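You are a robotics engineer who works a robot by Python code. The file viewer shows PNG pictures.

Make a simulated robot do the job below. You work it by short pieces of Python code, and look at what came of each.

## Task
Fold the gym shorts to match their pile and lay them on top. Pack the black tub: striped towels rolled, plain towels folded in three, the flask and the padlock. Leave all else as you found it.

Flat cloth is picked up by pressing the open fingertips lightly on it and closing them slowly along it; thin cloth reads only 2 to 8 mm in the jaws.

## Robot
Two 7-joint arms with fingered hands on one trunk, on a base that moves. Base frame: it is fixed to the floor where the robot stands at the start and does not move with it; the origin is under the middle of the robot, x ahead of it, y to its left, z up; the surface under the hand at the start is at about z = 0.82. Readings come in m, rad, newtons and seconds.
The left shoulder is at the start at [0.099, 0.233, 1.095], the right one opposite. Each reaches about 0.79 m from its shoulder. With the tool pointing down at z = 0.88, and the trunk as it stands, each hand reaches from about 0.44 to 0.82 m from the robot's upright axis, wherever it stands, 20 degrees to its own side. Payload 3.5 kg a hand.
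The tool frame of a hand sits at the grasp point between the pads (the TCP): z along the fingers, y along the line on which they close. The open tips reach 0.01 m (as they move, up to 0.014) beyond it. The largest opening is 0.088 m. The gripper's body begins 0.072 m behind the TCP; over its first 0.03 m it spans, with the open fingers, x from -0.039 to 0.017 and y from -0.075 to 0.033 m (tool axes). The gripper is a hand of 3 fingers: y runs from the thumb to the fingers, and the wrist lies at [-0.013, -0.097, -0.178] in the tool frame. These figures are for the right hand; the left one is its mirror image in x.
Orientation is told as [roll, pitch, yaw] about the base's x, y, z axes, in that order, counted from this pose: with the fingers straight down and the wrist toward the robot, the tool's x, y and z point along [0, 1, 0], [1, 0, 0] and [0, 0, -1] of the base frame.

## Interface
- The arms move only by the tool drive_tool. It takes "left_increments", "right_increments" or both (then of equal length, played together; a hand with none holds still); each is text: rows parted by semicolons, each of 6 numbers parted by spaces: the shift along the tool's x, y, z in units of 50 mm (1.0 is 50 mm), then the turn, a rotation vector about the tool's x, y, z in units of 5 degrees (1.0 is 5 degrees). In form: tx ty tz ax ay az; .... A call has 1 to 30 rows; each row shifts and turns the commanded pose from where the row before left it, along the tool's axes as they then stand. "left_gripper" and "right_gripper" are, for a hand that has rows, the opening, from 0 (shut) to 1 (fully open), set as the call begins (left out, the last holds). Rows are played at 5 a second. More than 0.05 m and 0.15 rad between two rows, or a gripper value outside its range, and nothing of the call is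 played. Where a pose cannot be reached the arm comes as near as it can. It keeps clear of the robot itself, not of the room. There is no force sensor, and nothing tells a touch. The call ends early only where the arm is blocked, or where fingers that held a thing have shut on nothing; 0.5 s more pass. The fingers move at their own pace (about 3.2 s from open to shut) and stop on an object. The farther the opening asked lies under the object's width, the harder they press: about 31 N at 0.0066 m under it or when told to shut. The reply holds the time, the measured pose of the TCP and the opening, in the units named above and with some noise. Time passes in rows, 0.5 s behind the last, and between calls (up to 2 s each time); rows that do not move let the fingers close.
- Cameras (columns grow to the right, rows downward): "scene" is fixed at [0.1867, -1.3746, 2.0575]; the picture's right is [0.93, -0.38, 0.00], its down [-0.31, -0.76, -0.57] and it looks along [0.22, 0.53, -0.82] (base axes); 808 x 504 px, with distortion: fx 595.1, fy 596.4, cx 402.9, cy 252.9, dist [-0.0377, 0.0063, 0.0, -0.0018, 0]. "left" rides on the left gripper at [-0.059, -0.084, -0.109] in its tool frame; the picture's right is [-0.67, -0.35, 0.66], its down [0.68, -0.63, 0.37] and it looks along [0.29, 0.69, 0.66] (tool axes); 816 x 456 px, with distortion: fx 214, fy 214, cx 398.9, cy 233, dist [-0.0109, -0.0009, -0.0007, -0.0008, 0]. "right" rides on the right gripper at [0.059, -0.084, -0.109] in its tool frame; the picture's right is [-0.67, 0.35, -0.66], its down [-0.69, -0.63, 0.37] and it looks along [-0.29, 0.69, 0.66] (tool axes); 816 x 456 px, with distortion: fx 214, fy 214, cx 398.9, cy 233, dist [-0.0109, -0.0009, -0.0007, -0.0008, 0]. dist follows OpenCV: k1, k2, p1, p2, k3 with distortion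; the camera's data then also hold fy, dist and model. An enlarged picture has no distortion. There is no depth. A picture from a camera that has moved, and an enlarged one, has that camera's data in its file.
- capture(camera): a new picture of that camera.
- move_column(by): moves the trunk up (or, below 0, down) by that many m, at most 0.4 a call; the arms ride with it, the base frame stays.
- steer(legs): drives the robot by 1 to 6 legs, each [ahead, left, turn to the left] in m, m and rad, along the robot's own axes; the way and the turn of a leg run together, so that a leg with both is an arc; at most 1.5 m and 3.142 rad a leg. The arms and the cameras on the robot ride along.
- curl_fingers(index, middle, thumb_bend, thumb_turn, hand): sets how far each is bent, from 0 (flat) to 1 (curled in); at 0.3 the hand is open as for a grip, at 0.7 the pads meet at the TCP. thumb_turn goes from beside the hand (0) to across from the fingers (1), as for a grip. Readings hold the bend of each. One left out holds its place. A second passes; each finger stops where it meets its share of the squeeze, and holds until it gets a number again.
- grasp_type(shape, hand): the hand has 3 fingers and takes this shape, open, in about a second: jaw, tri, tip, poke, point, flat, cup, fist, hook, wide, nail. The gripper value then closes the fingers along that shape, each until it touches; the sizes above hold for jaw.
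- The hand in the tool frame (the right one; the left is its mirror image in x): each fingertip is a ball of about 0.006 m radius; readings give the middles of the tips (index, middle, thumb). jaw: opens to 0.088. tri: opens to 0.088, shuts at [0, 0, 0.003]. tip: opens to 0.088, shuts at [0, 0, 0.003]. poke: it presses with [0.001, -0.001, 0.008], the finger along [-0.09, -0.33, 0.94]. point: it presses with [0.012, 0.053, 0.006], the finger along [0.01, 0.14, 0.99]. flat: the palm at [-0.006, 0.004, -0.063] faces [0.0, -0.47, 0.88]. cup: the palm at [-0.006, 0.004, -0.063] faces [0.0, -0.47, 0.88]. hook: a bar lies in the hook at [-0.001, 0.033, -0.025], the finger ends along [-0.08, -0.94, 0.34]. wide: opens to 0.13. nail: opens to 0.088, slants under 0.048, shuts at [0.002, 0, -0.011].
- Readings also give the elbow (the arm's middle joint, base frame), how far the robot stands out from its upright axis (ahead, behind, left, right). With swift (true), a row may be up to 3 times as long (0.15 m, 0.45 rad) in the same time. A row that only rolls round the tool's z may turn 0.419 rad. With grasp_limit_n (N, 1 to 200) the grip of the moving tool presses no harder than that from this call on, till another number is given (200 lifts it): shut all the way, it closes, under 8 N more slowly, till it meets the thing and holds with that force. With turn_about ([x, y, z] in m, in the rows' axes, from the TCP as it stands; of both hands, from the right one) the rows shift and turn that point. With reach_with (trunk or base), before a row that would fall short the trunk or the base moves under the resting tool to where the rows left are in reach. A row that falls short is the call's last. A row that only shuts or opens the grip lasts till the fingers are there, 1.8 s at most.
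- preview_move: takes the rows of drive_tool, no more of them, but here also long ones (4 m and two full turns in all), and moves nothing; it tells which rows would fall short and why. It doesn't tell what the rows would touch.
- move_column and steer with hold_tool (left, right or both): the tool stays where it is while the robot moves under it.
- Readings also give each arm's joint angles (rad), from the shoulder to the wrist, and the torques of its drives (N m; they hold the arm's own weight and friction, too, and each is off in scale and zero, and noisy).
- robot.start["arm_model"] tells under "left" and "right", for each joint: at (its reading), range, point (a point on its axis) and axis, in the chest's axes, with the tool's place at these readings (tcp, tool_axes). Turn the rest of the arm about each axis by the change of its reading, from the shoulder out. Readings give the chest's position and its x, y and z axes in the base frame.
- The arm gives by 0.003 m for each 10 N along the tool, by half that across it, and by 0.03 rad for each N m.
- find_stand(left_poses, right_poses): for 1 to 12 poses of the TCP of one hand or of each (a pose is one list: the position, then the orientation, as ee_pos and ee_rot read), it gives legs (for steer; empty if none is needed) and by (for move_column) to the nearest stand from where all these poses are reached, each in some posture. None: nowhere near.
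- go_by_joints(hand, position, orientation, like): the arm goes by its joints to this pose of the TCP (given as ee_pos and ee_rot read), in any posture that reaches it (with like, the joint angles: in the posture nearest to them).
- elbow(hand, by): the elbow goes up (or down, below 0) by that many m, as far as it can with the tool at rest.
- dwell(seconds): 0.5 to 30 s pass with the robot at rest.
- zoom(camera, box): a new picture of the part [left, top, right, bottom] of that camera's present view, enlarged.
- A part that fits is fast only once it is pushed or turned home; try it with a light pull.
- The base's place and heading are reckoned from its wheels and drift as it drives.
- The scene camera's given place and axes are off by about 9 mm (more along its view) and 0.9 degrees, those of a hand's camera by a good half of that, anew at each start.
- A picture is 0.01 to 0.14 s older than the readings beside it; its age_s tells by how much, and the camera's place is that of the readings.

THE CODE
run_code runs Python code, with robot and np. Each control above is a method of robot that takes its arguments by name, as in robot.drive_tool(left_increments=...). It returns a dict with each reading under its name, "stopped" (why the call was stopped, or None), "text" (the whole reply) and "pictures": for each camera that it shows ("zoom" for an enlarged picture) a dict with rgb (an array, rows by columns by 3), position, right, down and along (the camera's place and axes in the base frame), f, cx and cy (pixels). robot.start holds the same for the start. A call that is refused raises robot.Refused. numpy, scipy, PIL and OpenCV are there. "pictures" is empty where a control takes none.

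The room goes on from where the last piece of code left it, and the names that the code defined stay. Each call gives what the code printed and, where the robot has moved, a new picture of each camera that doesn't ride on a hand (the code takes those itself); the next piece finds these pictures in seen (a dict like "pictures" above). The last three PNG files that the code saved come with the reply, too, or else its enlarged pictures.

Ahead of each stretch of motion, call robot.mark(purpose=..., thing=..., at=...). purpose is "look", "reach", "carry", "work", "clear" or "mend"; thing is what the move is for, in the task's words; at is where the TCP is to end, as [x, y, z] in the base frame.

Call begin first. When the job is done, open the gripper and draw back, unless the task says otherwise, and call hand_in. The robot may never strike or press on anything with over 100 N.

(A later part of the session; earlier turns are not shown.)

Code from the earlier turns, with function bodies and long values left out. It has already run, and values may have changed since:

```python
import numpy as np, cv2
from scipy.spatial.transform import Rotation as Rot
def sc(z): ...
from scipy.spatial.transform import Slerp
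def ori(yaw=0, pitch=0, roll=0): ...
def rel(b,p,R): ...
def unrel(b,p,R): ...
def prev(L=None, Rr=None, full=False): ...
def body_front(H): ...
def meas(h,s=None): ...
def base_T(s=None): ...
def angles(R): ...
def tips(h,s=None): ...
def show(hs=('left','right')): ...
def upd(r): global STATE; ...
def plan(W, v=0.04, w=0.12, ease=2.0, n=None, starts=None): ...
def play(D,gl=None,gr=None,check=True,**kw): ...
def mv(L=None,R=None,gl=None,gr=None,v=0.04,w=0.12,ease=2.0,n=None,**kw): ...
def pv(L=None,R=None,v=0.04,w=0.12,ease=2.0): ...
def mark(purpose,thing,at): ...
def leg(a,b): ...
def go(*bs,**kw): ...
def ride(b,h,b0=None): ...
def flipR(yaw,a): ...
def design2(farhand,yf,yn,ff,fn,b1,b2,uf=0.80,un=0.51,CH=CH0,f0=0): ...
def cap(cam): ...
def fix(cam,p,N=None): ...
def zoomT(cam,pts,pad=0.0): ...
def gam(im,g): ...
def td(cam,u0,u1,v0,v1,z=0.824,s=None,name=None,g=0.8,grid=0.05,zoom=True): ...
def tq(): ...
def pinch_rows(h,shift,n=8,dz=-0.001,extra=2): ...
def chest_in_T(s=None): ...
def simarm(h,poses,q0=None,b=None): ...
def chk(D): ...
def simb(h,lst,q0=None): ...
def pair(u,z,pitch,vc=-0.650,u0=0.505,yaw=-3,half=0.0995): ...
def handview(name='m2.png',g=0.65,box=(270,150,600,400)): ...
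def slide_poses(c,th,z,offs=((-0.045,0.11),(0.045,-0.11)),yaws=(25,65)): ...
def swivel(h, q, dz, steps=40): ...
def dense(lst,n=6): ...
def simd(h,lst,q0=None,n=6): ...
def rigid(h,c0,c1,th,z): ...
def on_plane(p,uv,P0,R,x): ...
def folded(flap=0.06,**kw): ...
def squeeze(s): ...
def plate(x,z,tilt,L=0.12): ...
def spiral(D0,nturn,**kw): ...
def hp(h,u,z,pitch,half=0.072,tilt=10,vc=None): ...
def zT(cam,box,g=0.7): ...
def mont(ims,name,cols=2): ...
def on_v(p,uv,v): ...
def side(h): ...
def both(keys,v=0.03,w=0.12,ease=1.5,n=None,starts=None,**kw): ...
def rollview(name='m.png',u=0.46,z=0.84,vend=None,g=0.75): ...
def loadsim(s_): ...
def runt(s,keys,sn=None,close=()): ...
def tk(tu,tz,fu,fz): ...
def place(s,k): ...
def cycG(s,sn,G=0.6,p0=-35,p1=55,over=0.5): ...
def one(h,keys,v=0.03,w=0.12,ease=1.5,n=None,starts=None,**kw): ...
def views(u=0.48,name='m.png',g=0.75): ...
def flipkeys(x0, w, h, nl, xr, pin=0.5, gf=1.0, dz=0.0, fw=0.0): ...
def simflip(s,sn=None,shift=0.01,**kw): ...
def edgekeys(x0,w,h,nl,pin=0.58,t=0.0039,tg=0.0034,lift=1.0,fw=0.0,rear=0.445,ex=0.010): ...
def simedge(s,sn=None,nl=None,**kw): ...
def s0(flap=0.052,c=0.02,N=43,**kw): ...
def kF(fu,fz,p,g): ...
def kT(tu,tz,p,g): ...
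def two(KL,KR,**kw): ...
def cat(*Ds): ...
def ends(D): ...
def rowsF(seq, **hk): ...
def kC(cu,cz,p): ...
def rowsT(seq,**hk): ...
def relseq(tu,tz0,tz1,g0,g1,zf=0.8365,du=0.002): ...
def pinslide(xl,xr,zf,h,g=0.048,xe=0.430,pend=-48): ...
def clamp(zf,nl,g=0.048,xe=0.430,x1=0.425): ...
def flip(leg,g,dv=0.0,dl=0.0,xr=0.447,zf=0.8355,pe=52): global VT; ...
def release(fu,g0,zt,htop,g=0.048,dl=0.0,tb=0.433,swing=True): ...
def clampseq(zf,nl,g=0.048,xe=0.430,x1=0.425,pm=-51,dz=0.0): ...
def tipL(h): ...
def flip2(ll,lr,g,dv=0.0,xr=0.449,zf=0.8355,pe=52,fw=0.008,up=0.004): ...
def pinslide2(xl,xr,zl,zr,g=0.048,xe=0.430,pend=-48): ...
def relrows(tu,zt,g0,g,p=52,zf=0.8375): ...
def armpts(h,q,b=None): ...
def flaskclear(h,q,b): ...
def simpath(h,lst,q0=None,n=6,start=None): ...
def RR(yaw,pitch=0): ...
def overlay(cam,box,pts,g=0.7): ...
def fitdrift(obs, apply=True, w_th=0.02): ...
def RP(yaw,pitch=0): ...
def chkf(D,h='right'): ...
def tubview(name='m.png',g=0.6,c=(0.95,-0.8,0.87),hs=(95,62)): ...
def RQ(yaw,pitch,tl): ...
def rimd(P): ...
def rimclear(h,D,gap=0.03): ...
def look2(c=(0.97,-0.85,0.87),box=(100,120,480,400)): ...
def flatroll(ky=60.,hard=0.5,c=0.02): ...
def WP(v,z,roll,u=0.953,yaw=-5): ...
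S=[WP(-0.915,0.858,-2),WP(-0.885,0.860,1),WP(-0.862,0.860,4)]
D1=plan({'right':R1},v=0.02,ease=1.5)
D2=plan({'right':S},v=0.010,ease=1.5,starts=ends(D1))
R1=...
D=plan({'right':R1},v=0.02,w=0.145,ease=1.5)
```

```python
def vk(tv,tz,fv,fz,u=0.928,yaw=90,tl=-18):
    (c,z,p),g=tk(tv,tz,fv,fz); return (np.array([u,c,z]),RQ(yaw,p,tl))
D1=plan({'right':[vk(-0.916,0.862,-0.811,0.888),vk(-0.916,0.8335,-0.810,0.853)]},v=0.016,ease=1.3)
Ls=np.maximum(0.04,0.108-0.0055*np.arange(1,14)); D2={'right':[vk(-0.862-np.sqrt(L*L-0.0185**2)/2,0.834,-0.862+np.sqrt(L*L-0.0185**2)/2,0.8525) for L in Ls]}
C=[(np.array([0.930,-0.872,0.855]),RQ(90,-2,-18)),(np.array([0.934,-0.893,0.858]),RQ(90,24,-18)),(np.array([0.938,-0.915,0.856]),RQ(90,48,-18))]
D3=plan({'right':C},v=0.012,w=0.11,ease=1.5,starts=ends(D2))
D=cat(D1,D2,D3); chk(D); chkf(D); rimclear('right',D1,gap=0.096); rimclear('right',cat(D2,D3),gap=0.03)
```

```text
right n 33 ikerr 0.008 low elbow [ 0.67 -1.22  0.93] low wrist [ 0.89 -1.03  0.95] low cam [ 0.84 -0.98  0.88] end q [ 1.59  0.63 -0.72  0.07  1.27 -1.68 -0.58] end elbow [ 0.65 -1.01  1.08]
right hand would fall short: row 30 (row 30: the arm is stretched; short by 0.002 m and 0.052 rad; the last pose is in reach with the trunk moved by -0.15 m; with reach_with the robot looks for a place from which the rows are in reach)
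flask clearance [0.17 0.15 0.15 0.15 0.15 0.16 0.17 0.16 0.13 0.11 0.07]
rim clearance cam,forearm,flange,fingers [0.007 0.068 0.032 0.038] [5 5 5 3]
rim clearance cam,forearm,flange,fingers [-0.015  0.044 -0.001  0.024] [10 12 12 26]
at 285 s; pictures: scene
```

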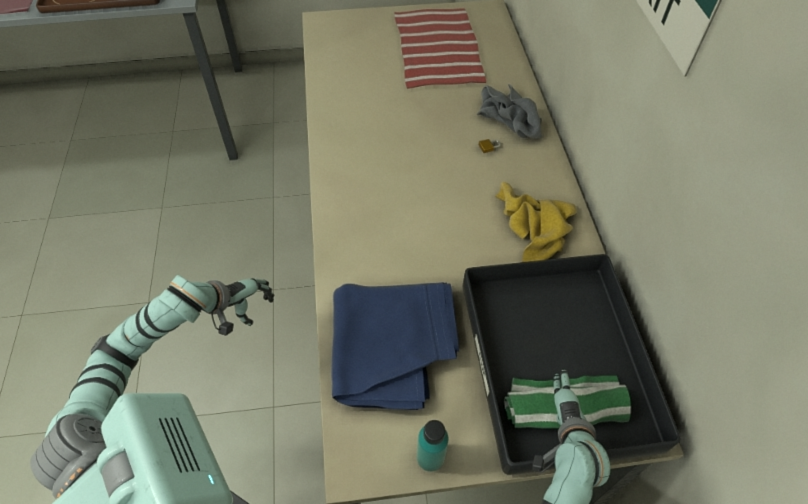

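```python
D1=plan({'right':[vk(-0.916,0.862,-0.811,0.885,tl=-6),vk(-0.916,0.8335,-0.810,0.849,tl=-3)]},v=0.016,ease=1.3)
Ls=np.maximum(0.042,0.108-0.0055*np.arange(1,13)); D2={'right':[vk(-0.860-np.sqrt(L*L-0.0145**2)/2,0.834,-0.860+np.sqrt(L*L-0.0145**2)/2,0.8485,tl=-3) for L in Ls]}
C=[(np.array([0.929,-0.870,0.855]),RQ(90,2,-7)),(np.array([0.930,-0.893,0.858]),RQ(90,25,-14)),(np.array([0.930,-0.918,0.856]),RQ(90,46,-21))]
D3=plan({'right':C},v=0.012,w=0.11,ease=1.5,starts=ends(D2))
D=cat(D1,D2,D3); chk(D); chkf(D); rimclear('right',D1,gap=0.096); rimclear('right',cat(D2,D3),gap=0.03)
o=simarm('right',D['right']); print(flaskclear('right',o[-1][0],None))
```

```text
right n 31 ikerr 0.000 low elbow [ 0.69 -1.18  0.96] low wrist [ 0.92 -1.01  0.98] low cam [ 0.85 -0.97  0.92] end q [ 1.41  0.8  -0.75  0.59  1.44 -1.86 -0.27] end elbow [ 0.68 -1.07  1.04]
every row is in reach
flask clearance [0.17 0.15 0.14 0.14 0.15 0.16 0.16 0.14 0.11 0.09 0.06]
rim clearance cam,forearm,flange,fingers [0.03  0.075 0.036 0.038] [5 5 5 3]
rim clearance cam,forearm,flange,fingers [0.009 0.055 0.015 0.02 ] [11 11 11 24]
0.06497490122785787
at 285 s; pictures: scene
```

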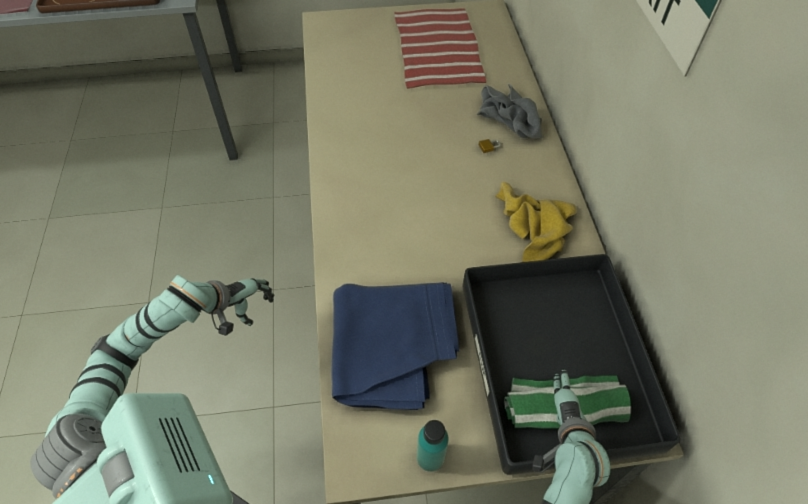

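```python
mark('mend','green striped towel',C[-1][0]); play(D1); print(tips('right').round(4)); play(D2,gr=0.04/0.13); print(tipL('right')); play(D3); show(); print(tips('right').round(4)); look2(c=(0.94,-0.86,0.86),box=(0,40,620,456));
```

```text
[[ 0.9233 -0.8121  0.8533]
 [ 0.9368 -0.8112  0.8529]
 [ 0.9248 -0.9185  0.8399]]
0.0457764404470247
left [ 0.3167 -0.6041  0.9605] ypr [ 51.5  -5.2 -10. ] gap 0.0505  q [ 0.82  0.8  -0.08  2.25  1.6  -2.25  1.64] elbow [ 0.01 -0.66  0.92]
right [ 0.929  -0.919   0.8579] ypr [ 87.   45.9 -23.1] gap 0.0183  err(mm) [-1.  -1.   1.9] q [ 1.36  0.84 -0.72  0.71  1.44 -1.91 -0.21] elbow [ 0.69 -1.09  1.04]
base [ 0.168 -1.135 51.77 ] t 293.4 stopped None
[[ 0.9258 -0.9144  0.8458]
 [ 0.9384 -0.9115  0.8503]
 [ 0.9278 -0.9334  0.8698]]
tile 507 816
at 293 s; pictures: scene, m.png
```

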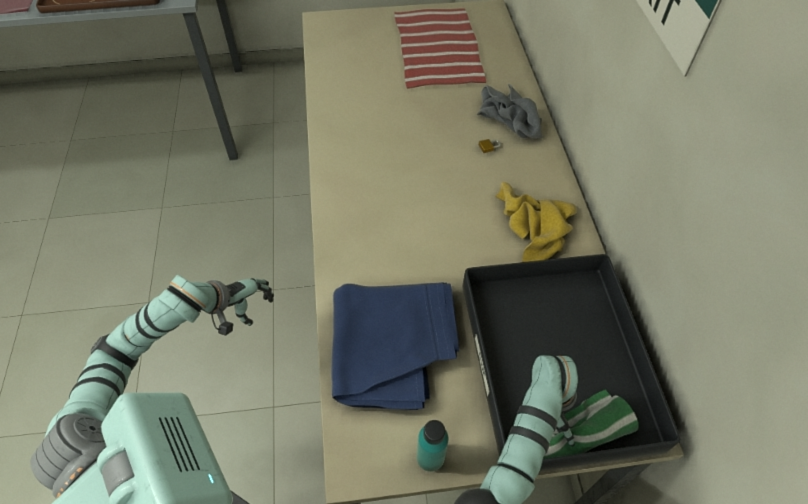

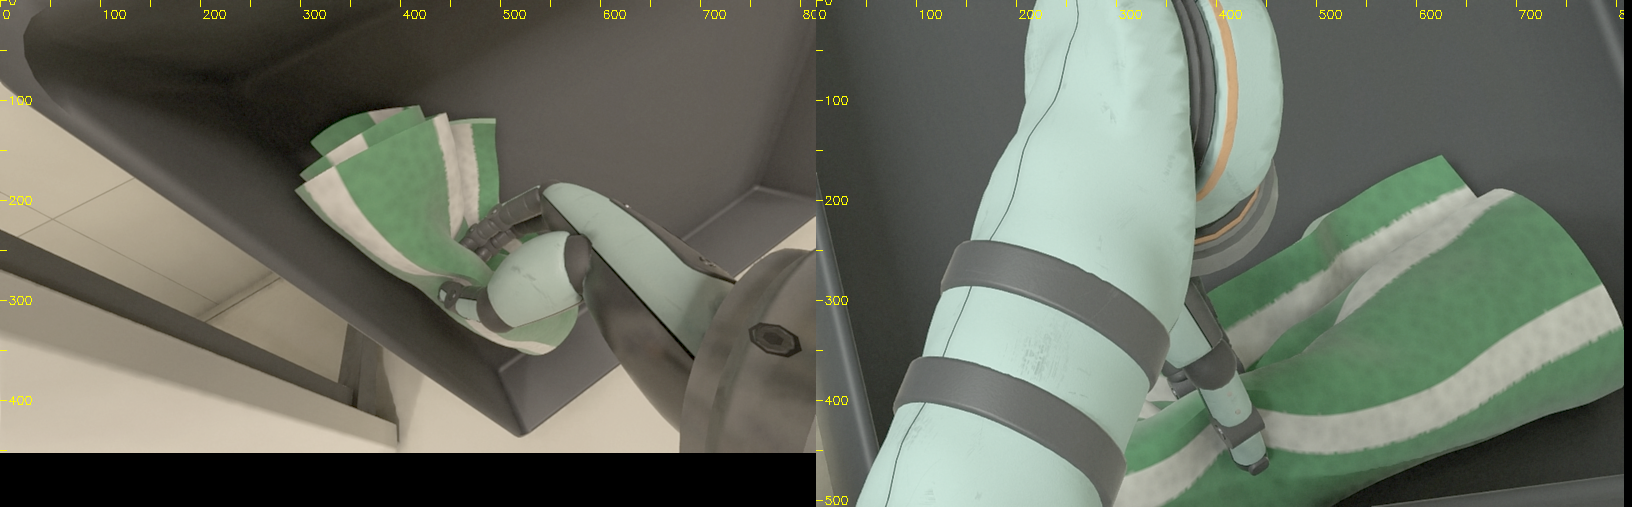

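```python
D1=plan({'right':[(np.array([0.930,-0.908,0.862]),RQ(90,24,-18)),(np.array([0.930,-0.899,0.864]),RQ(90,10,-16))]},n=10,ease=1.0)
D2=plan({'right':[(np.array([0.930,-0.897,0.915]),RQ(80,4,-14)),(np.array([0.935,-0.905,0.93]),ori(45,0,-8)),(np.array([0.94,-0.915,0.915]),ori(15,-0.5,-2))]},v=0.02,w=0.145,ease=1.5,starts=ends(D1))
D=cat(D1,D2); chk(D); chkf(D); rimclear('right',D1,gap=0.075); rimclear('right',D2,gap=0.12)
play(D1,gr=0.080/0.13); play(D2,gr=1.0); show(); td('scene',0.77,1.15,-1.0,-0.66,z=0.85,s=2200,g=0.6,name='t0.png'); look2(c=(0.94,-0.86,0.86),box=(100,100,620,456));
```

```text
right n 23 ikerr 0.000 low elbow [ 0.71 -1.18  1.01] low wrist [ 0.88 -0.87  1.05] low cam [ 0.84 -0.97  0.97] end q [ 1.1   1.13 -0.51  1.28  1.26 -1.7   1.38] end elbow [ 0.71 -1.19  1.03]
every row is in reach
flask clearance [0.07 0.1  0.13 0.14 0.16 0.16 0.15 0.13]
rim clearance cam,forearm,flange,fingers [0.058 0.11  0.054 0.005] [9 0 9 2]
rim clearance cam,forearm,flange,fingers [ 0.065  0.121  0.06  -0.005] [0 0 0 0]
left [ 0.3169 -0.6044  0.9606] ypr [ 51.5  -5.2 -10. ] gap 0.0505  q [ 0.82  0.81 -0.08  2.24  1.6  -2.25  1.64] elbow [ 0.01 -0.66  0.92]
right [ 0.9388 -0.9163  0.9165] ypr [15.5 -1.  -2.2] gap 0.1299  err(mm) [-1.2 -1.3  1.5] q [ 1.1   1.16 -0.53  1.32  1.28 -1.71  1.4 ] elbow [ 0.71 -1.2   1.03]
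base [ 0.168 -1.135 51.77 ] t 299.6 stopped None
tile 507 816
at 300 s; pictures: scene, t0.png, m.png
```

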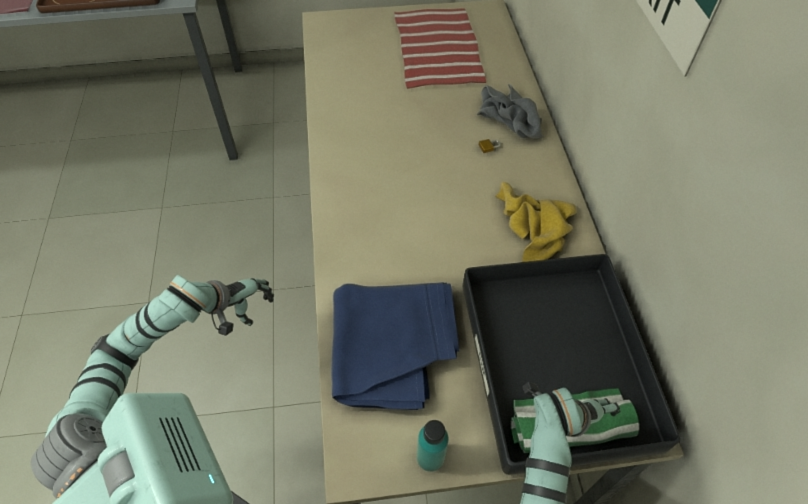

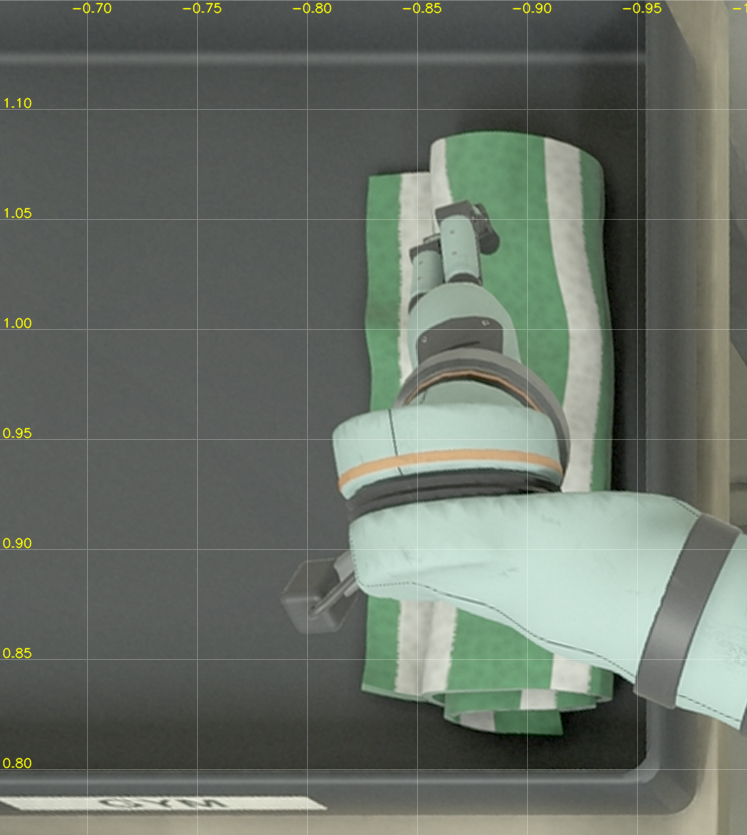

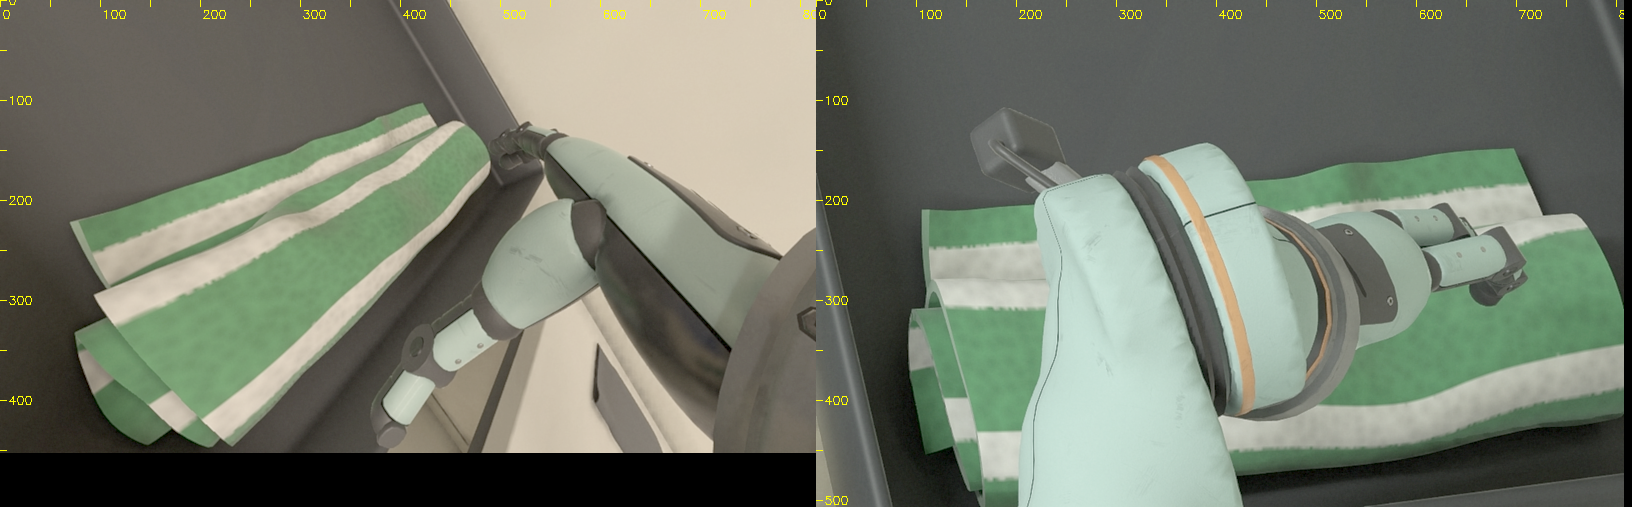

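```python
def WQ(u,v,z,yaw,roll=0): return (np.array([u,v,z-0.0135]),ori(yaw,-0.5,roll))
D1=plan({'right':[WQ(0.958,-0.917,0.885,2),WQ(0.960,-0.917,0.856,0)]},v=0.014,ease=1.3)
S=[WQ(0.958,-0.897,0.856,14),WQ(0.956,-0.874,0.856,30),WQ(0.955,-0.853,0.856,45),WQ(0.945,-0.834,0.856,60),WQ(0.924,-0.820,0.856,75),WQ(0.897,-0.815,0.856,88)]
D2=plan({'right':S},v=0.012,w=0.1,ease=1.5,starts=ends(D1))
D3=plan({'right':[WQ(0.850,-0.815,0.856,90)]},v=0.008,ease=1.5,starts=ends(D2))
D=cat(D1,D2,D3); chk(D); chkf(D); assert rimclear('right',D,gap=0.13)>0.005
mark('mend','green striped towel',D3['right'][-1][0]); play(cat(D1,D2)); show(); print(tips('right').round(4)); td('scene',0.77,1.15,-1.0,-0.62,z=0.85,s=2200,g=0.6,name='t0.png'); look2(c=(0.92,-0.82,0.86),box=(100,100,620,456));
```

```text
right n 32 ikerr 0.000 low elbow [ 0.69 -1.14  0.99] low wrist [ 0.87 -0.91  1.02] low cam [ 0.88 -0.86  0.95] end q [ 1.09  0.89 -0.42  1.02  1.76 -1.4  -0.19] end elbow [ 0.69 -1.14  0.99]
every row is in reach
flask clearance [0.13 0.12 0.11 0.11 0.12 0.12 0.1  0.09 0.09 0.1  0.1 ]
rim clearance cam,forearm,flange,fingers [0.043 0.077 0.025 0.032] [31 31  6  2]
left [ 0.3168 -0.6044  0.9606] ypr [ 51.5  -5.2 -10. ] gap 0.0505  q [ 0.82  0.81 -0.08  2.25  1.61 -2.25  1.64] elbow [ 0.01 -0.66  0.92]
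right [ 0.896  -0.816   0.8445] ypr [88.4 -0.9 -0.7] gap 0.1299  err(mm) [-1. -1.  2.] q [ 1.21  0.84 -0.38  0.73  1.74 -1.42 -0.37] elbow [ 0.69 -1.11  1.  ]
base [ 0.168 -1.135 51.77 ] t 304.7 stopped None
[[ 0.893  -0.7451  0.8583]
 [ 0.907  -0.7455  0.8569]
 [ 0.8937 -0.8868  0.8563]]
tile 507 816
at 305 s; pictures: scene, t0.png, m.png
```

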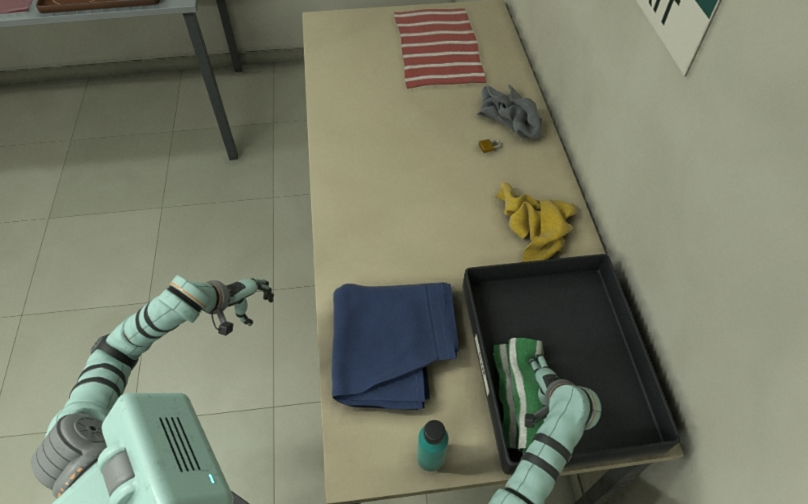

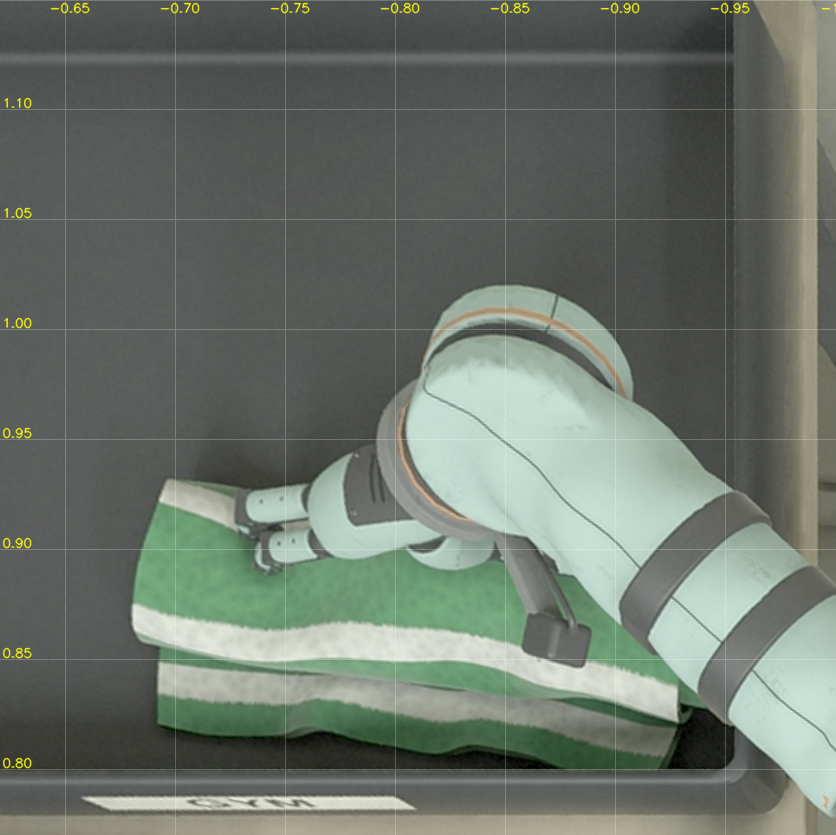

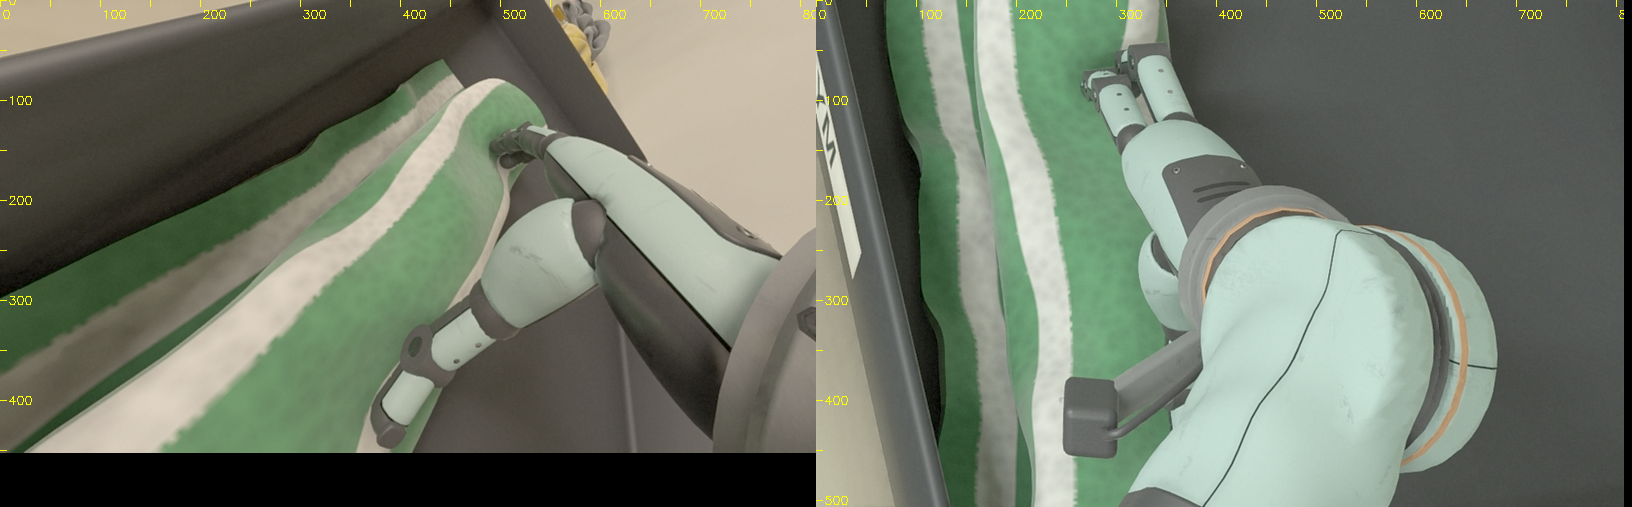

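```python
D3=plan({'right':[WQ(0.885,-0.817,0.856,96),WQ(0.850,-0.818,0.857,97)]},v=0.008,w=0.06,ease=1.5); chk(D3); chkf(D3); assert rimclear('right',D3,gap=0.13)>0.005
play(D3); show(); td('scene',0.77,1.15,-1.0,-0.62,z=0.85,s=2200,g=0.6,name='t0.png'); look2(c=(0.90,-0.82,0.86),box=(60,100,580,456));
```

```text
right n 9 ikerr 0.000 low elbow [ 0.69 -1.13  0.99] low wrist [ 0.91 -0.91  1.02] low cam [ 0.84 -0.9   0.95] end q [ 1.11  0.86 -0.36  0.94  1.82 -1.5  -0.33] end elbow [ 0.69 -1.13  0.99]
every row is in reach
flask clearance [0.09 0.09 0.1 ]
rim clearance cam,forearm,flange,fingers [0.044 0.077 0.05  0.04 ] [8 8 8 8]
left [ 0.3169 -0.6043  0.9605] ypr [ 51.5  -5.2 -10. ] gap 0.0505  q [ 0.82  0.81 -0.08  2.25  1.61 -2.25  1.65] elbow [ 0.01 -0.66  0.92]
right [ 0.8482 -0.8194  0.8454] ypr [97.3 -0.8 -0.7] gap 0.129  err(mm) [-1.8 -1.4  1.9] q [ 1.09  0.9  -0.4   1.01  1.84 -1.47 -0.31] elbow [ 0.69 -1.15  0.99]
base [ 0.168 -1.135 51.77 ] t 306.9 stopped None
tile 507 816
at 307 s; pictures: scene, t0.png, m.png
```

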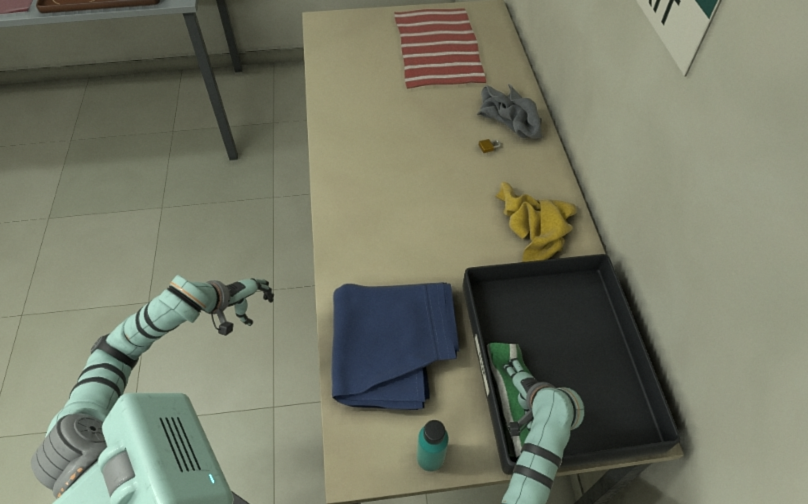

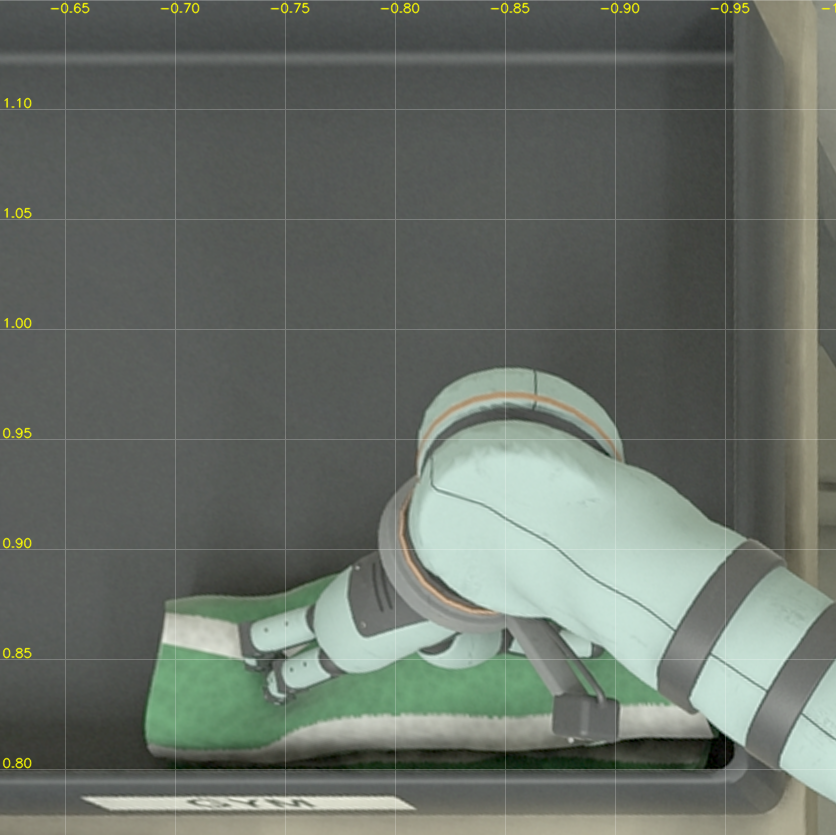

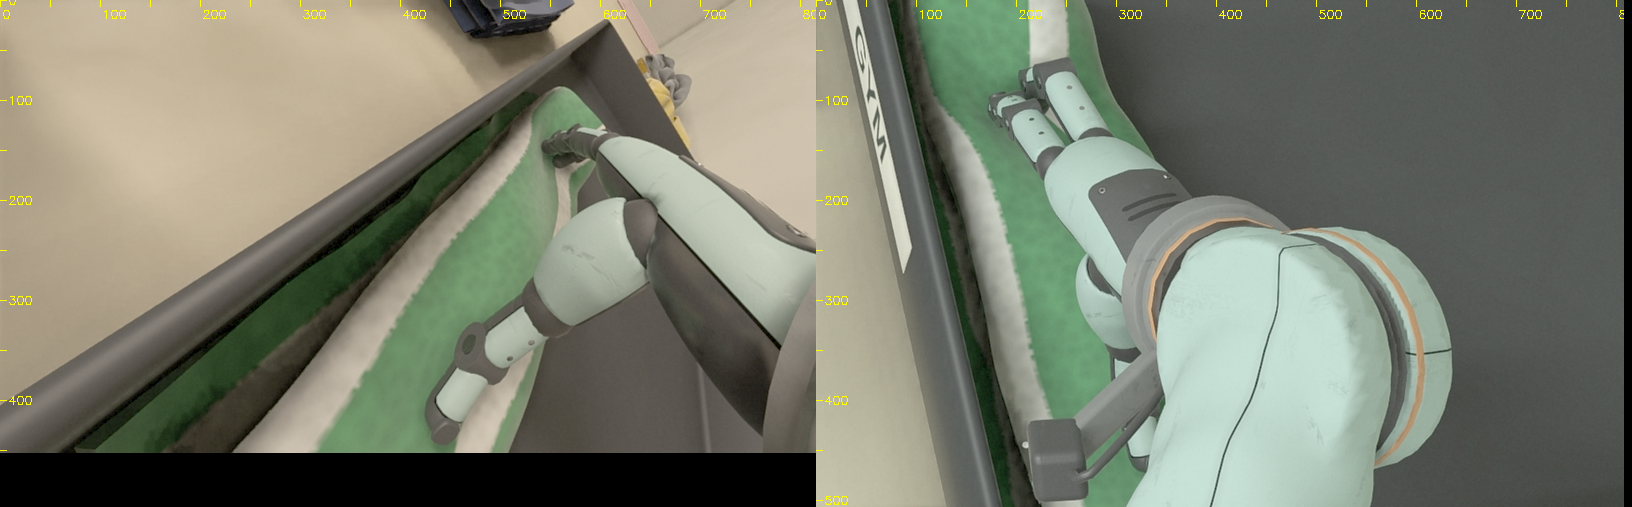

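```python
D3=plan({'right':[WQ(0.836,-0.818,0.858,95)]},v=0.006,w=0.06,ease=1.2)
D4=plan({'right':[WQ(0.838,-0.818,0.90,92),WQ(0.83,-0.81,0.99,80,-3)]},v=0.025,ease=1.5,starts=ends(D3))
D=cat(D3,D4); chk(D); chkf(D); assert rimclear('right',D,gap=0.13)>0.005
play(D3); mark('clear','green striped towel',D4['right'][-1][0]); play(D4); show(); td('right',0.75,1.0,-1.0,-0.62,z=0.85,s=2200,g=0.6,name='t0.png'); look2(c=(0.88,-0.82,0.86),box=(150,120,500,420));
```

```text
right n 11 ikerr 0.000 low elbow [ 0.69 -1.15  0.98] low wrist [ 0.87 -0.91  1.02] low cam [ 0.8  -0.91  0.95] end q [ 1.26  1.05 -0.49  1.28  1.76 -1.58  0.32] end elbow [ 0.71 -1.15  1.05]
every row is in reach
flask clearance [0.1  0.09 0.1  0.12]
rim clearance cam,forearm,flange,fingers [0.044 0.078 0.039 0.028] [0 2 3 3]
left [ 0.3168 -0.6043  0.9605] ypr [ 51.5  -5.2 -10. ] gap 0.0505  q [ 0.82  0.81 -0.08  2.25  1.61 -2.25  1.65] elbow [ 0.01 -0.66  0.92]
right [ 0.8269 -0.812   0.9779] ypr [80.4 -0.5 -3.3] gap 0.1299  err(mm) [-3.1 -2.   1.4] q [ 1.25  1.07 -0.49  1.33  1.77 -1.59  0.34] elbow [ 0.71 -1.16  1.05]
base [ 0.168 -1.135 51.77 ] t 310.0 stopped None
tile 507 816
at 310 s; pictures: scene, t0.png, m.png
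```

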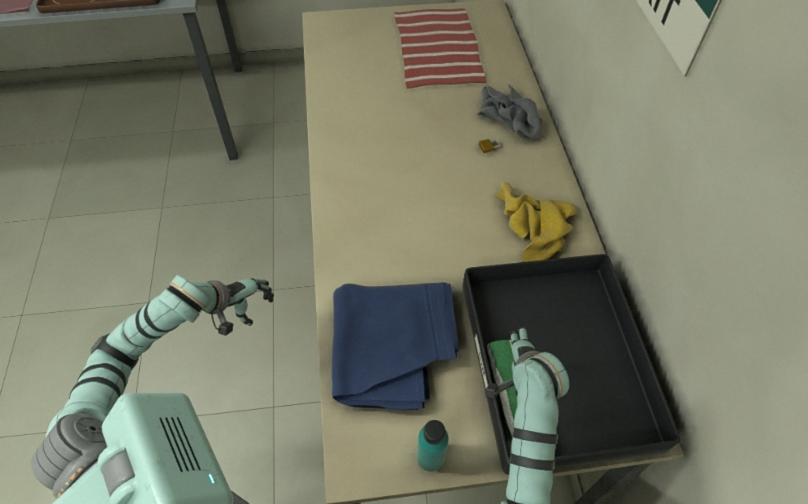

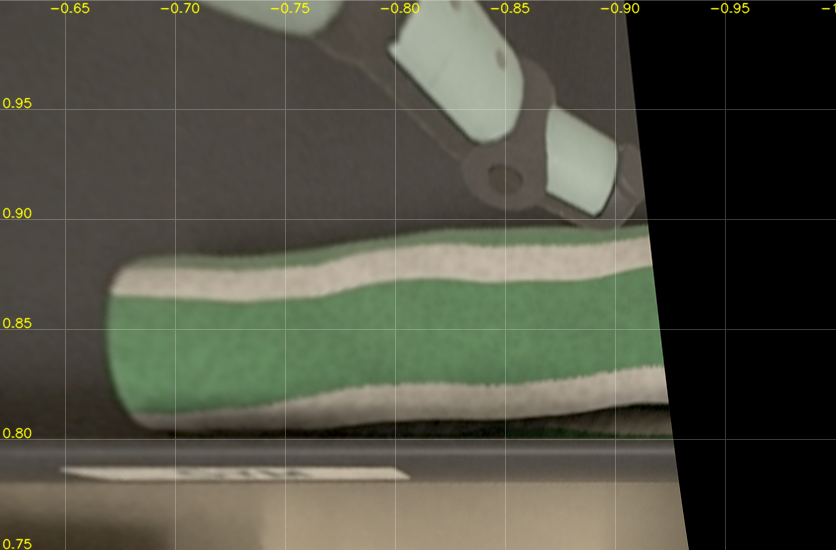

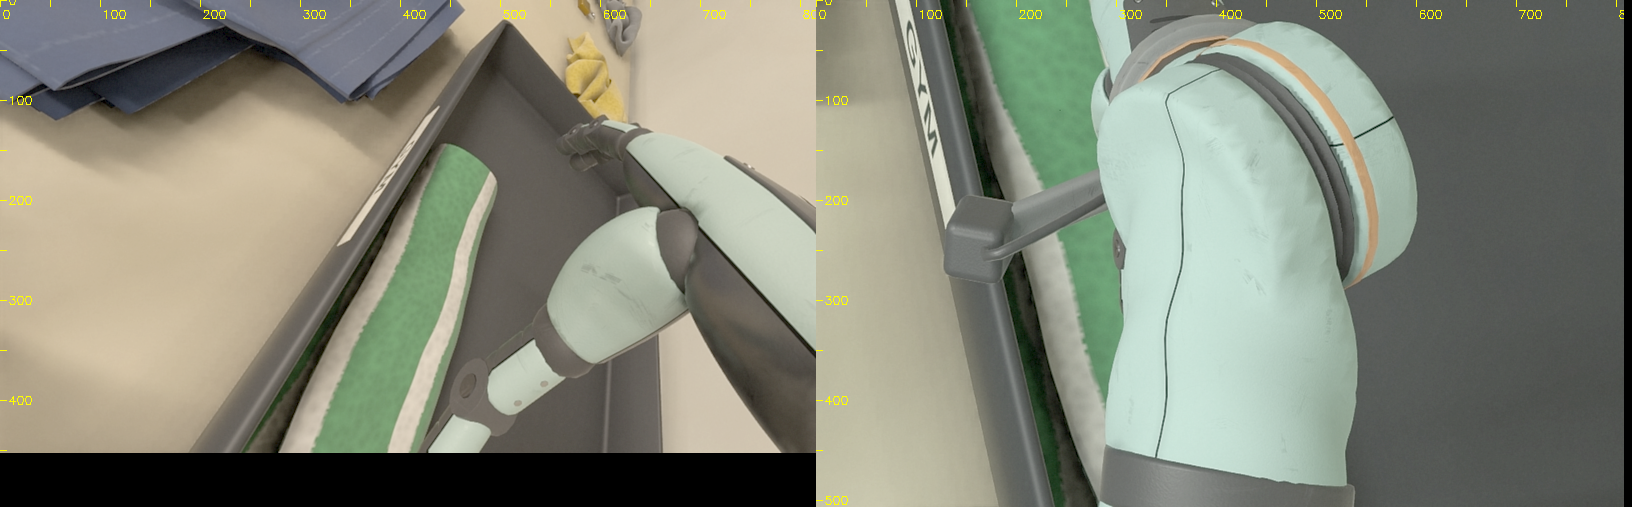

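```python
td('scene',0.40,1.2,-0.55,0.75,z=0.824,s=1050,g=0.8,name='t0.png');
```

```text
at 310 s; pictures: t0.png
```

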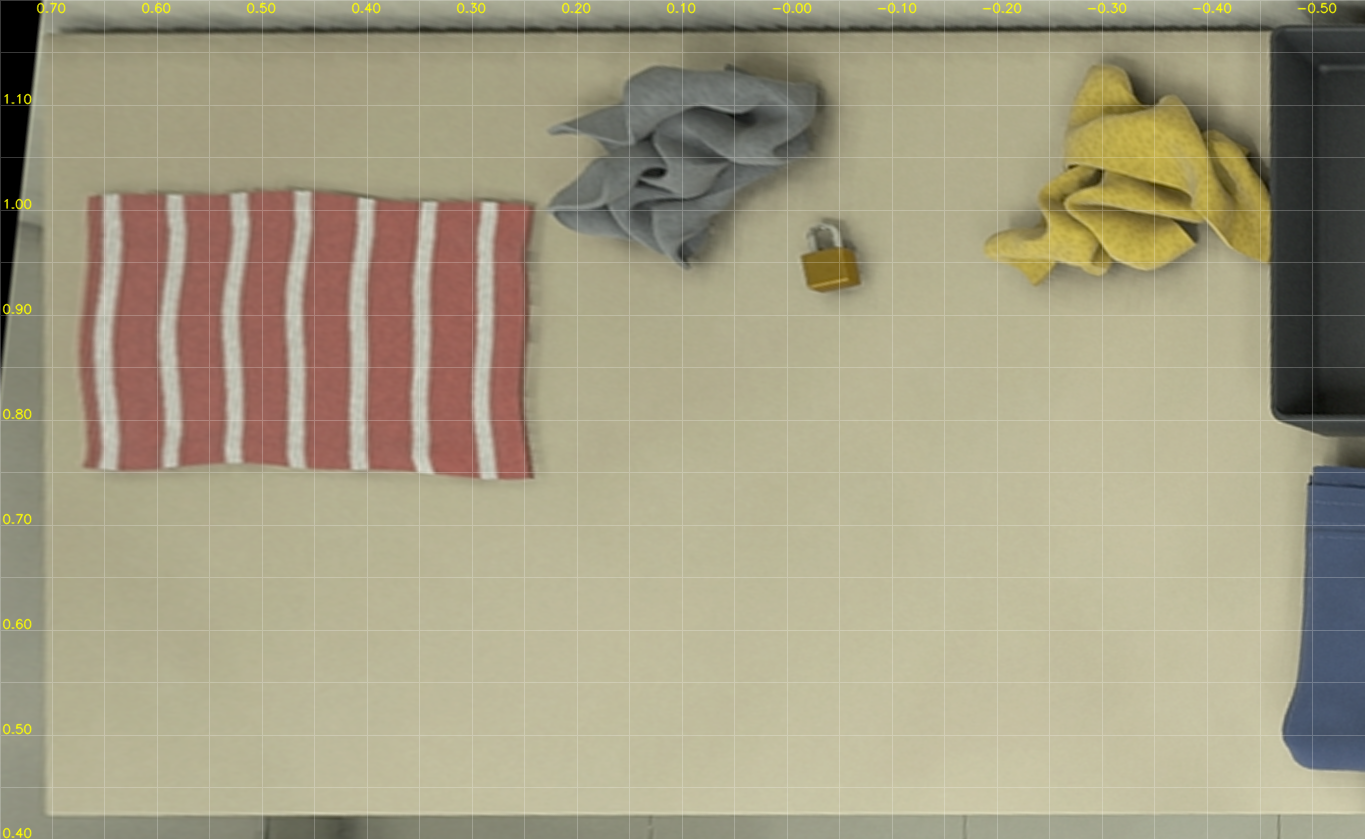

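```python
CR=np.array([0.883,0.457]); OFF=((-0.045,0.09),(0.045,-0.09)); YW=(28,68)
def redpath(b,z=0.8305,n=5):
    c1=unrel(b,np.array([0.631,0,0]),np.eye(3))[0][:2]; th1=-90+b[2]-1.2*0
    return [slide_poses(CR+(c1-CR)*min(1,t*1.25),1.2*(1-t)+th1*t,z,OFF,YW) for t in np.linspace(0,1,n)]
for b in ((0.172,0.30,20),(0.172,0.36,20),(0.175,0.40,14),(0.170,0.26,26)):
    P=redpath(b); up=slide_poses(CR-[0.02,0],1.2,0.92,OFF,YW)
    print(b,round(b[0]+body_front(b[2]),3),prev([(b,*up[0])]+[(b,*e[0]) for e in P],[(b,*up[1])]+[(b,*e[1]) for e in P]))
```

```text
(0.172, 0.3, 20) 0.399 left hand would fall short: row 6 (row 6: the arm is stretched; short by 0.006 m and 0.07 rad; the last pose is in reach with the trunk moved by -0.1 m; with reach_with the robot looks for a place from which the rows are in reach)
(0.172, 0.36, 20) 0.399 left hand would fall short: row 6 (row 6: the arm is stretched; short by 0.006 m and 0.07 rad; the last pose is in reach with the trunk moved by -0.1 m; with reach_with the robot looks for a place from which the rows are in reach)
(0.175, 0.4, 14) 0.398 left hand would fall short: row 6 (row 6: the arm is stretched; short by 0.006 m and 0.07 rad; the last pose is in reach with the trunk moved by -0.1 m; with reach_with the robot looks for a place from which the rows are in reach)
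(0.17, 0.26, 26) 0.398 left hand would fall short: row 2, 6 (row 2: the arm is stretched; short by 0.008 m and 0.0 rad; the last pose is in reach with the trunk moved by -0.1 m; with reach_with the robot looks for a place from which the rows are in reach)
at 310 s; pictures: scene
```

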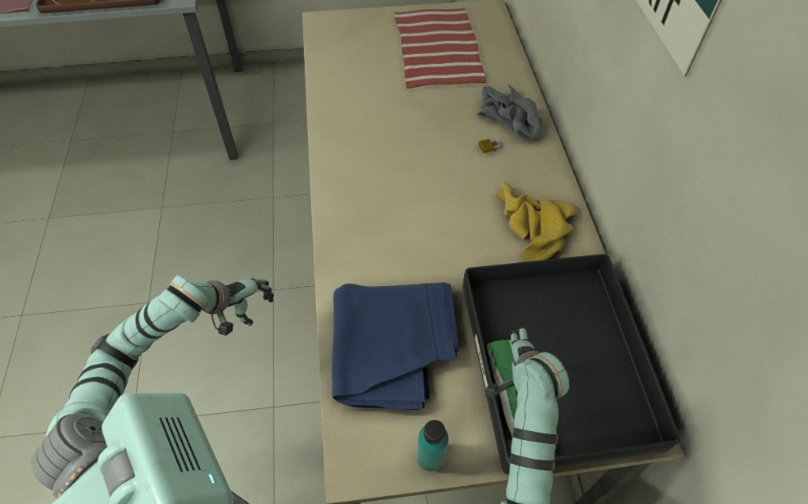

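```python
OFF=((-0.045,0.068),(0.045,-0.112))
for b in ((0.165,0.30,20),(0.160,0.32,18),(0.15,0.32,18)):
    P=redpath(b); up=slide_poses(CR-[0.02,0],1.2,0.92,OFF,YW)
    print(b,round(b[0]+body_front(b[2]),3),prev([(b,*up[0])]+[(b,*e[0]) for e in P],[(b,*up[1])]+[(b,*e[1]) for e in P]))
bR=(0.160,0.32,18); P=redpath(bR); b0=base_T()
pre=slide_poses(CR-[0.07,0],1.2,1.0,OFF,(20,50)); preL=unrel(b0,*rel(bR,*pre[0])); preR=unrel(b0,*rel(bR,*pre[1])); preR[0][2]=1.07; print(preL[0],preR[0],angles(preR[1]))
simpath('right',[(b0,np.array([0.78,-0.76,1.06]),ori(82,0,0)),(b0,*preR),((0.02,-1.02,45),*unrel((0.02,-1.02,45),*rel(b0,*preR)))]+[(bR,*e[1]) for e in P])
simpath('left',[(b0,*preL)]+[(bR,*e[0]) for e in P])
```

```text
(0.165, 0.3, 20) 0.392 every row is in reach
(0.16, 0.32, 18) 0.386 right hand would fall short: row 2 (row 2: the arm is stretched; short by 0.023 m and 0.0 rad; another posture of the arm reaches the last pose; with reach_with the robot looks for a place from which the rows are in reach)
(0.15, 0.32, 18) 0.376 right hand would fall short: row 2 (row 2: the arm is stretched; short by 0.058 m and 0.0 rad; another posture of the arm reaches the last pose; with reach_with the robot looks for a place from which the rows are in reach)
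[ 0.5591 -0.6281  1.    ] [ 0.7361 -0.724   1.07  ] [84.97  0.    0.  ]
r [ 0.78 -0.76  1.06] [ 1.54  0.94 -0.57  1.15  1.87 -1.77  0.48] err 0.000 elbow [ 0.7  -1.09  1.1 ] wrist [ 0.78 -0.86  1.24] flask 0.12
r [ 0.74 -0.72  1.07] [ 1.61  0.85 -0.61  1.14  1.85 -1.78  0.53] err 0.000 elbow [ 0.68 -1.06  1.11] wrist [ 0.74 -0.82  1.25] flask 0.11
r [ 0.63 -0.68  1.07] [ 1.61  0.85 -0.61  1.14  1.85 -1.78  0.53] err 0.000 elbow [ 0.54 -1.01  1.11] wrist [ 0.62 -0.78  1.25] flask 0.10
r [0.93 0.35 0.83] [ 1.59  0.43 -0.4   0.06  1.66 -1.33 -0.77] err 0.011 elbow [0.62 0.2  1.06] wrist [0.9  0.25 1.01] flask 0.94
r [0.85 0.35 0.83] [ 1.62  0.37 -0.34  0.06  1.46 -1.37 -0.35] err 0.062 elbow [0.61 0.22 1.07] wrist [0.89 0.29 1.01] flask 1.02
r [0.78 0.38 0.83] [ 1.67  0.21 -0.27  0.06  1.09 -1.49  0.26] err 0.119 elbow [0.6  0.27 1.07] wrist [0.85 0.38 1.02] flask 1.02
r [0.7  0.41 0.83] [ 1.74 -0.06 -0.21  0.06  0.66 -1.73  1.08] err 0.149 elbow [0.55 0.33 1.07] wrist [0.76 0.51 1.02] flask 1.02
r [0.67 0.44 0.83] [ 1.75 -0.25 -0.14  0.06  0.43 -1.97  1.74] err 0.137 elbow [0.5  0.37 1.06] wrist [0.68 0.59 1.  ] flask 1.02
l [ 0.56 -0.63  1.  ] [ 1.55  0.31 -0.58  1.3   1.29 -2.21  1.67] err 0.000 elbow [ 0.24 -0.69  1.04] wrist [ 0.49 -0.7   1.18] flask 0.25
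l [0.84 0.52 0.83] [ 1.55  0.1  -0.81  0.63  0.86 -1.47  1.44] err 0.000 elbow [0.47 0.58 1.01] wrist [0.75 0.49 1.01] flask 1.33
l [0.82 0.55 0.83] [ 1.41  0.29 -0.78  0.94  0.98 -1.4   1.09] err 0.000 elbow [0.46 0.65 0.99] wrist [0.72 0.55 1.01] flask 1.34
l [0.81 0.57 0.83] [ 1.35  0.4  -0.74  1.02  1.17 -1.3   0.65] err 0.000 elbow [0.44 0.69 0.98] wrist [0.71 0.6  1.01] flask 1.40
l [0.8  0.59 0.83] [ 1.33  0.45 -0.67  0.99  1.42 -1.29  0.18] err 0.000 elbow [0.43 0.7  0.98] wrist [0.71 0.64 1.01] flask 1.45
l [0.81 0.58 0.83] [ 1.47  0.31 -0.58  0.56  1.65 -1.35 -0.4 ] err 0.000 elbow [0.46 0.65 1.01] wrist [0.75 0.66 1.01] flask 1.48
at 310 s; pictures: scene
```

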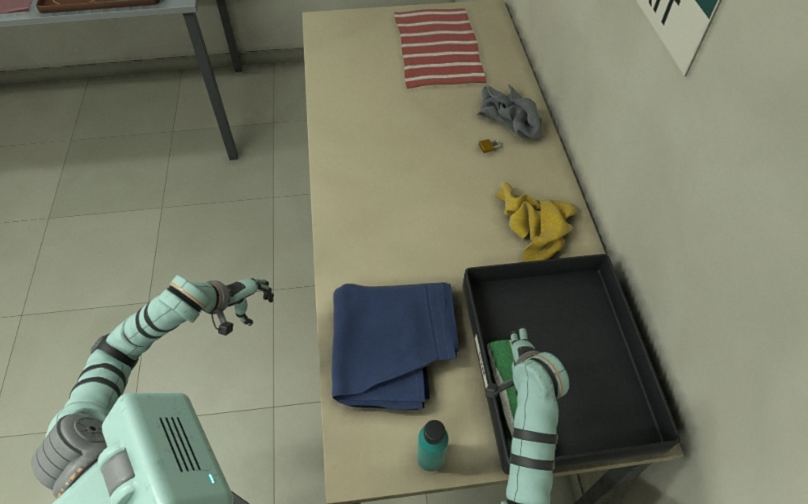

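```python
OFF=((-0.05,0.068),(0.018,-0.112)); YW=(28,62); bR=(0.165,0.31,20); P=redpath(bR)
print(prev([(bR,*e[0]) for e in P],[(bR,*e[1]) for e in P]))
pre=slide_poses(CR-[0.06,0.01],1.2,0.97,OFF,(22,52)); preL=unrel(b0,*rel(bR,*pre[0])); preR=unrel(b0,*rel(bR,*pre[1])); preR[0][2]=1.06; print(preL[0],preR[0])
pl,Rl=meas('left')
D=plan({'left':[((pl+preL[0])/2+[0,0,0.01],Slerp([0,1],Rot.from_matrix([Rl,preL[1]]))(0.5).as_matrix()),preL],'right':[(np.array([0.79,-0.78,1.04]),ori(82,0,0)),preR]},v=0.035,ease=2); chk(D); chkf(D)
assert min(flaskclear('right',e[0],None) for e in simarm('right',D['right']))>0.06
mark('reach','red striped towel',P[0][1][0])
play(D,gl=1.0,gr=0.088/0.13); upd(robot.grasp_type(shape='jaw',hand='right'))
go((0.03,-0.95,44),bR); show()
mont([gam(cap('left')['rgb'],.7),gam(cap('right')['rgb'],.7)],'m.png')
```

```text
every row is in reach
[ 0.5767 -0.6421  0.97  ] [ 0.7317 -0.7561  1.06  ]
left n 10 ikerr 0.000 low elbow [ 0.02 -0.65  0.93] low wrist [ 0.22 -0.67  1.13] low cam [ 0.3  -0.7   1.07] end q [ 1.53  0.26 -0.62  1.26  1.2  -2.13  1.65] end elbow [ 0.25 -0.7   1.02]
right n 10 ikerr 0.000 low elbow [ 0.71 -1.15  1.05] low wrist [ 0.81 -0.91  1.16] low cam [ 0.75 -0.88  1.09] end q [ 1.52  0.95 -0.59  1.33  1.9  -1.78  0.6 ] end elbow [ 0.7  -1.1   1.09]
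every row is in reach
flask clearance [0.12 0.13 0.13 0.12]
left [0.7712 0.5132 0.9702] ypr [23.5  0.   0.2] gap 0.0876  q [ 1.52  0.27 -0.62  1.28  1.22 -2.15  1.67] elbow [0.46 0.64 1.02]
right [0.8391 0.3331 1.0607] ypr [54.  -0.2 -0.4] gap 0.0858  q [ 1.51  0.98 -0.59  1.39  1.91 -1.78  0.62] elbow [0.63 0.05 1.1 ]
base [ 0.16   0.304 20.362] t 321.7 stopped None
tile 456 816
at 322 s; pictures: scene, m.png
```

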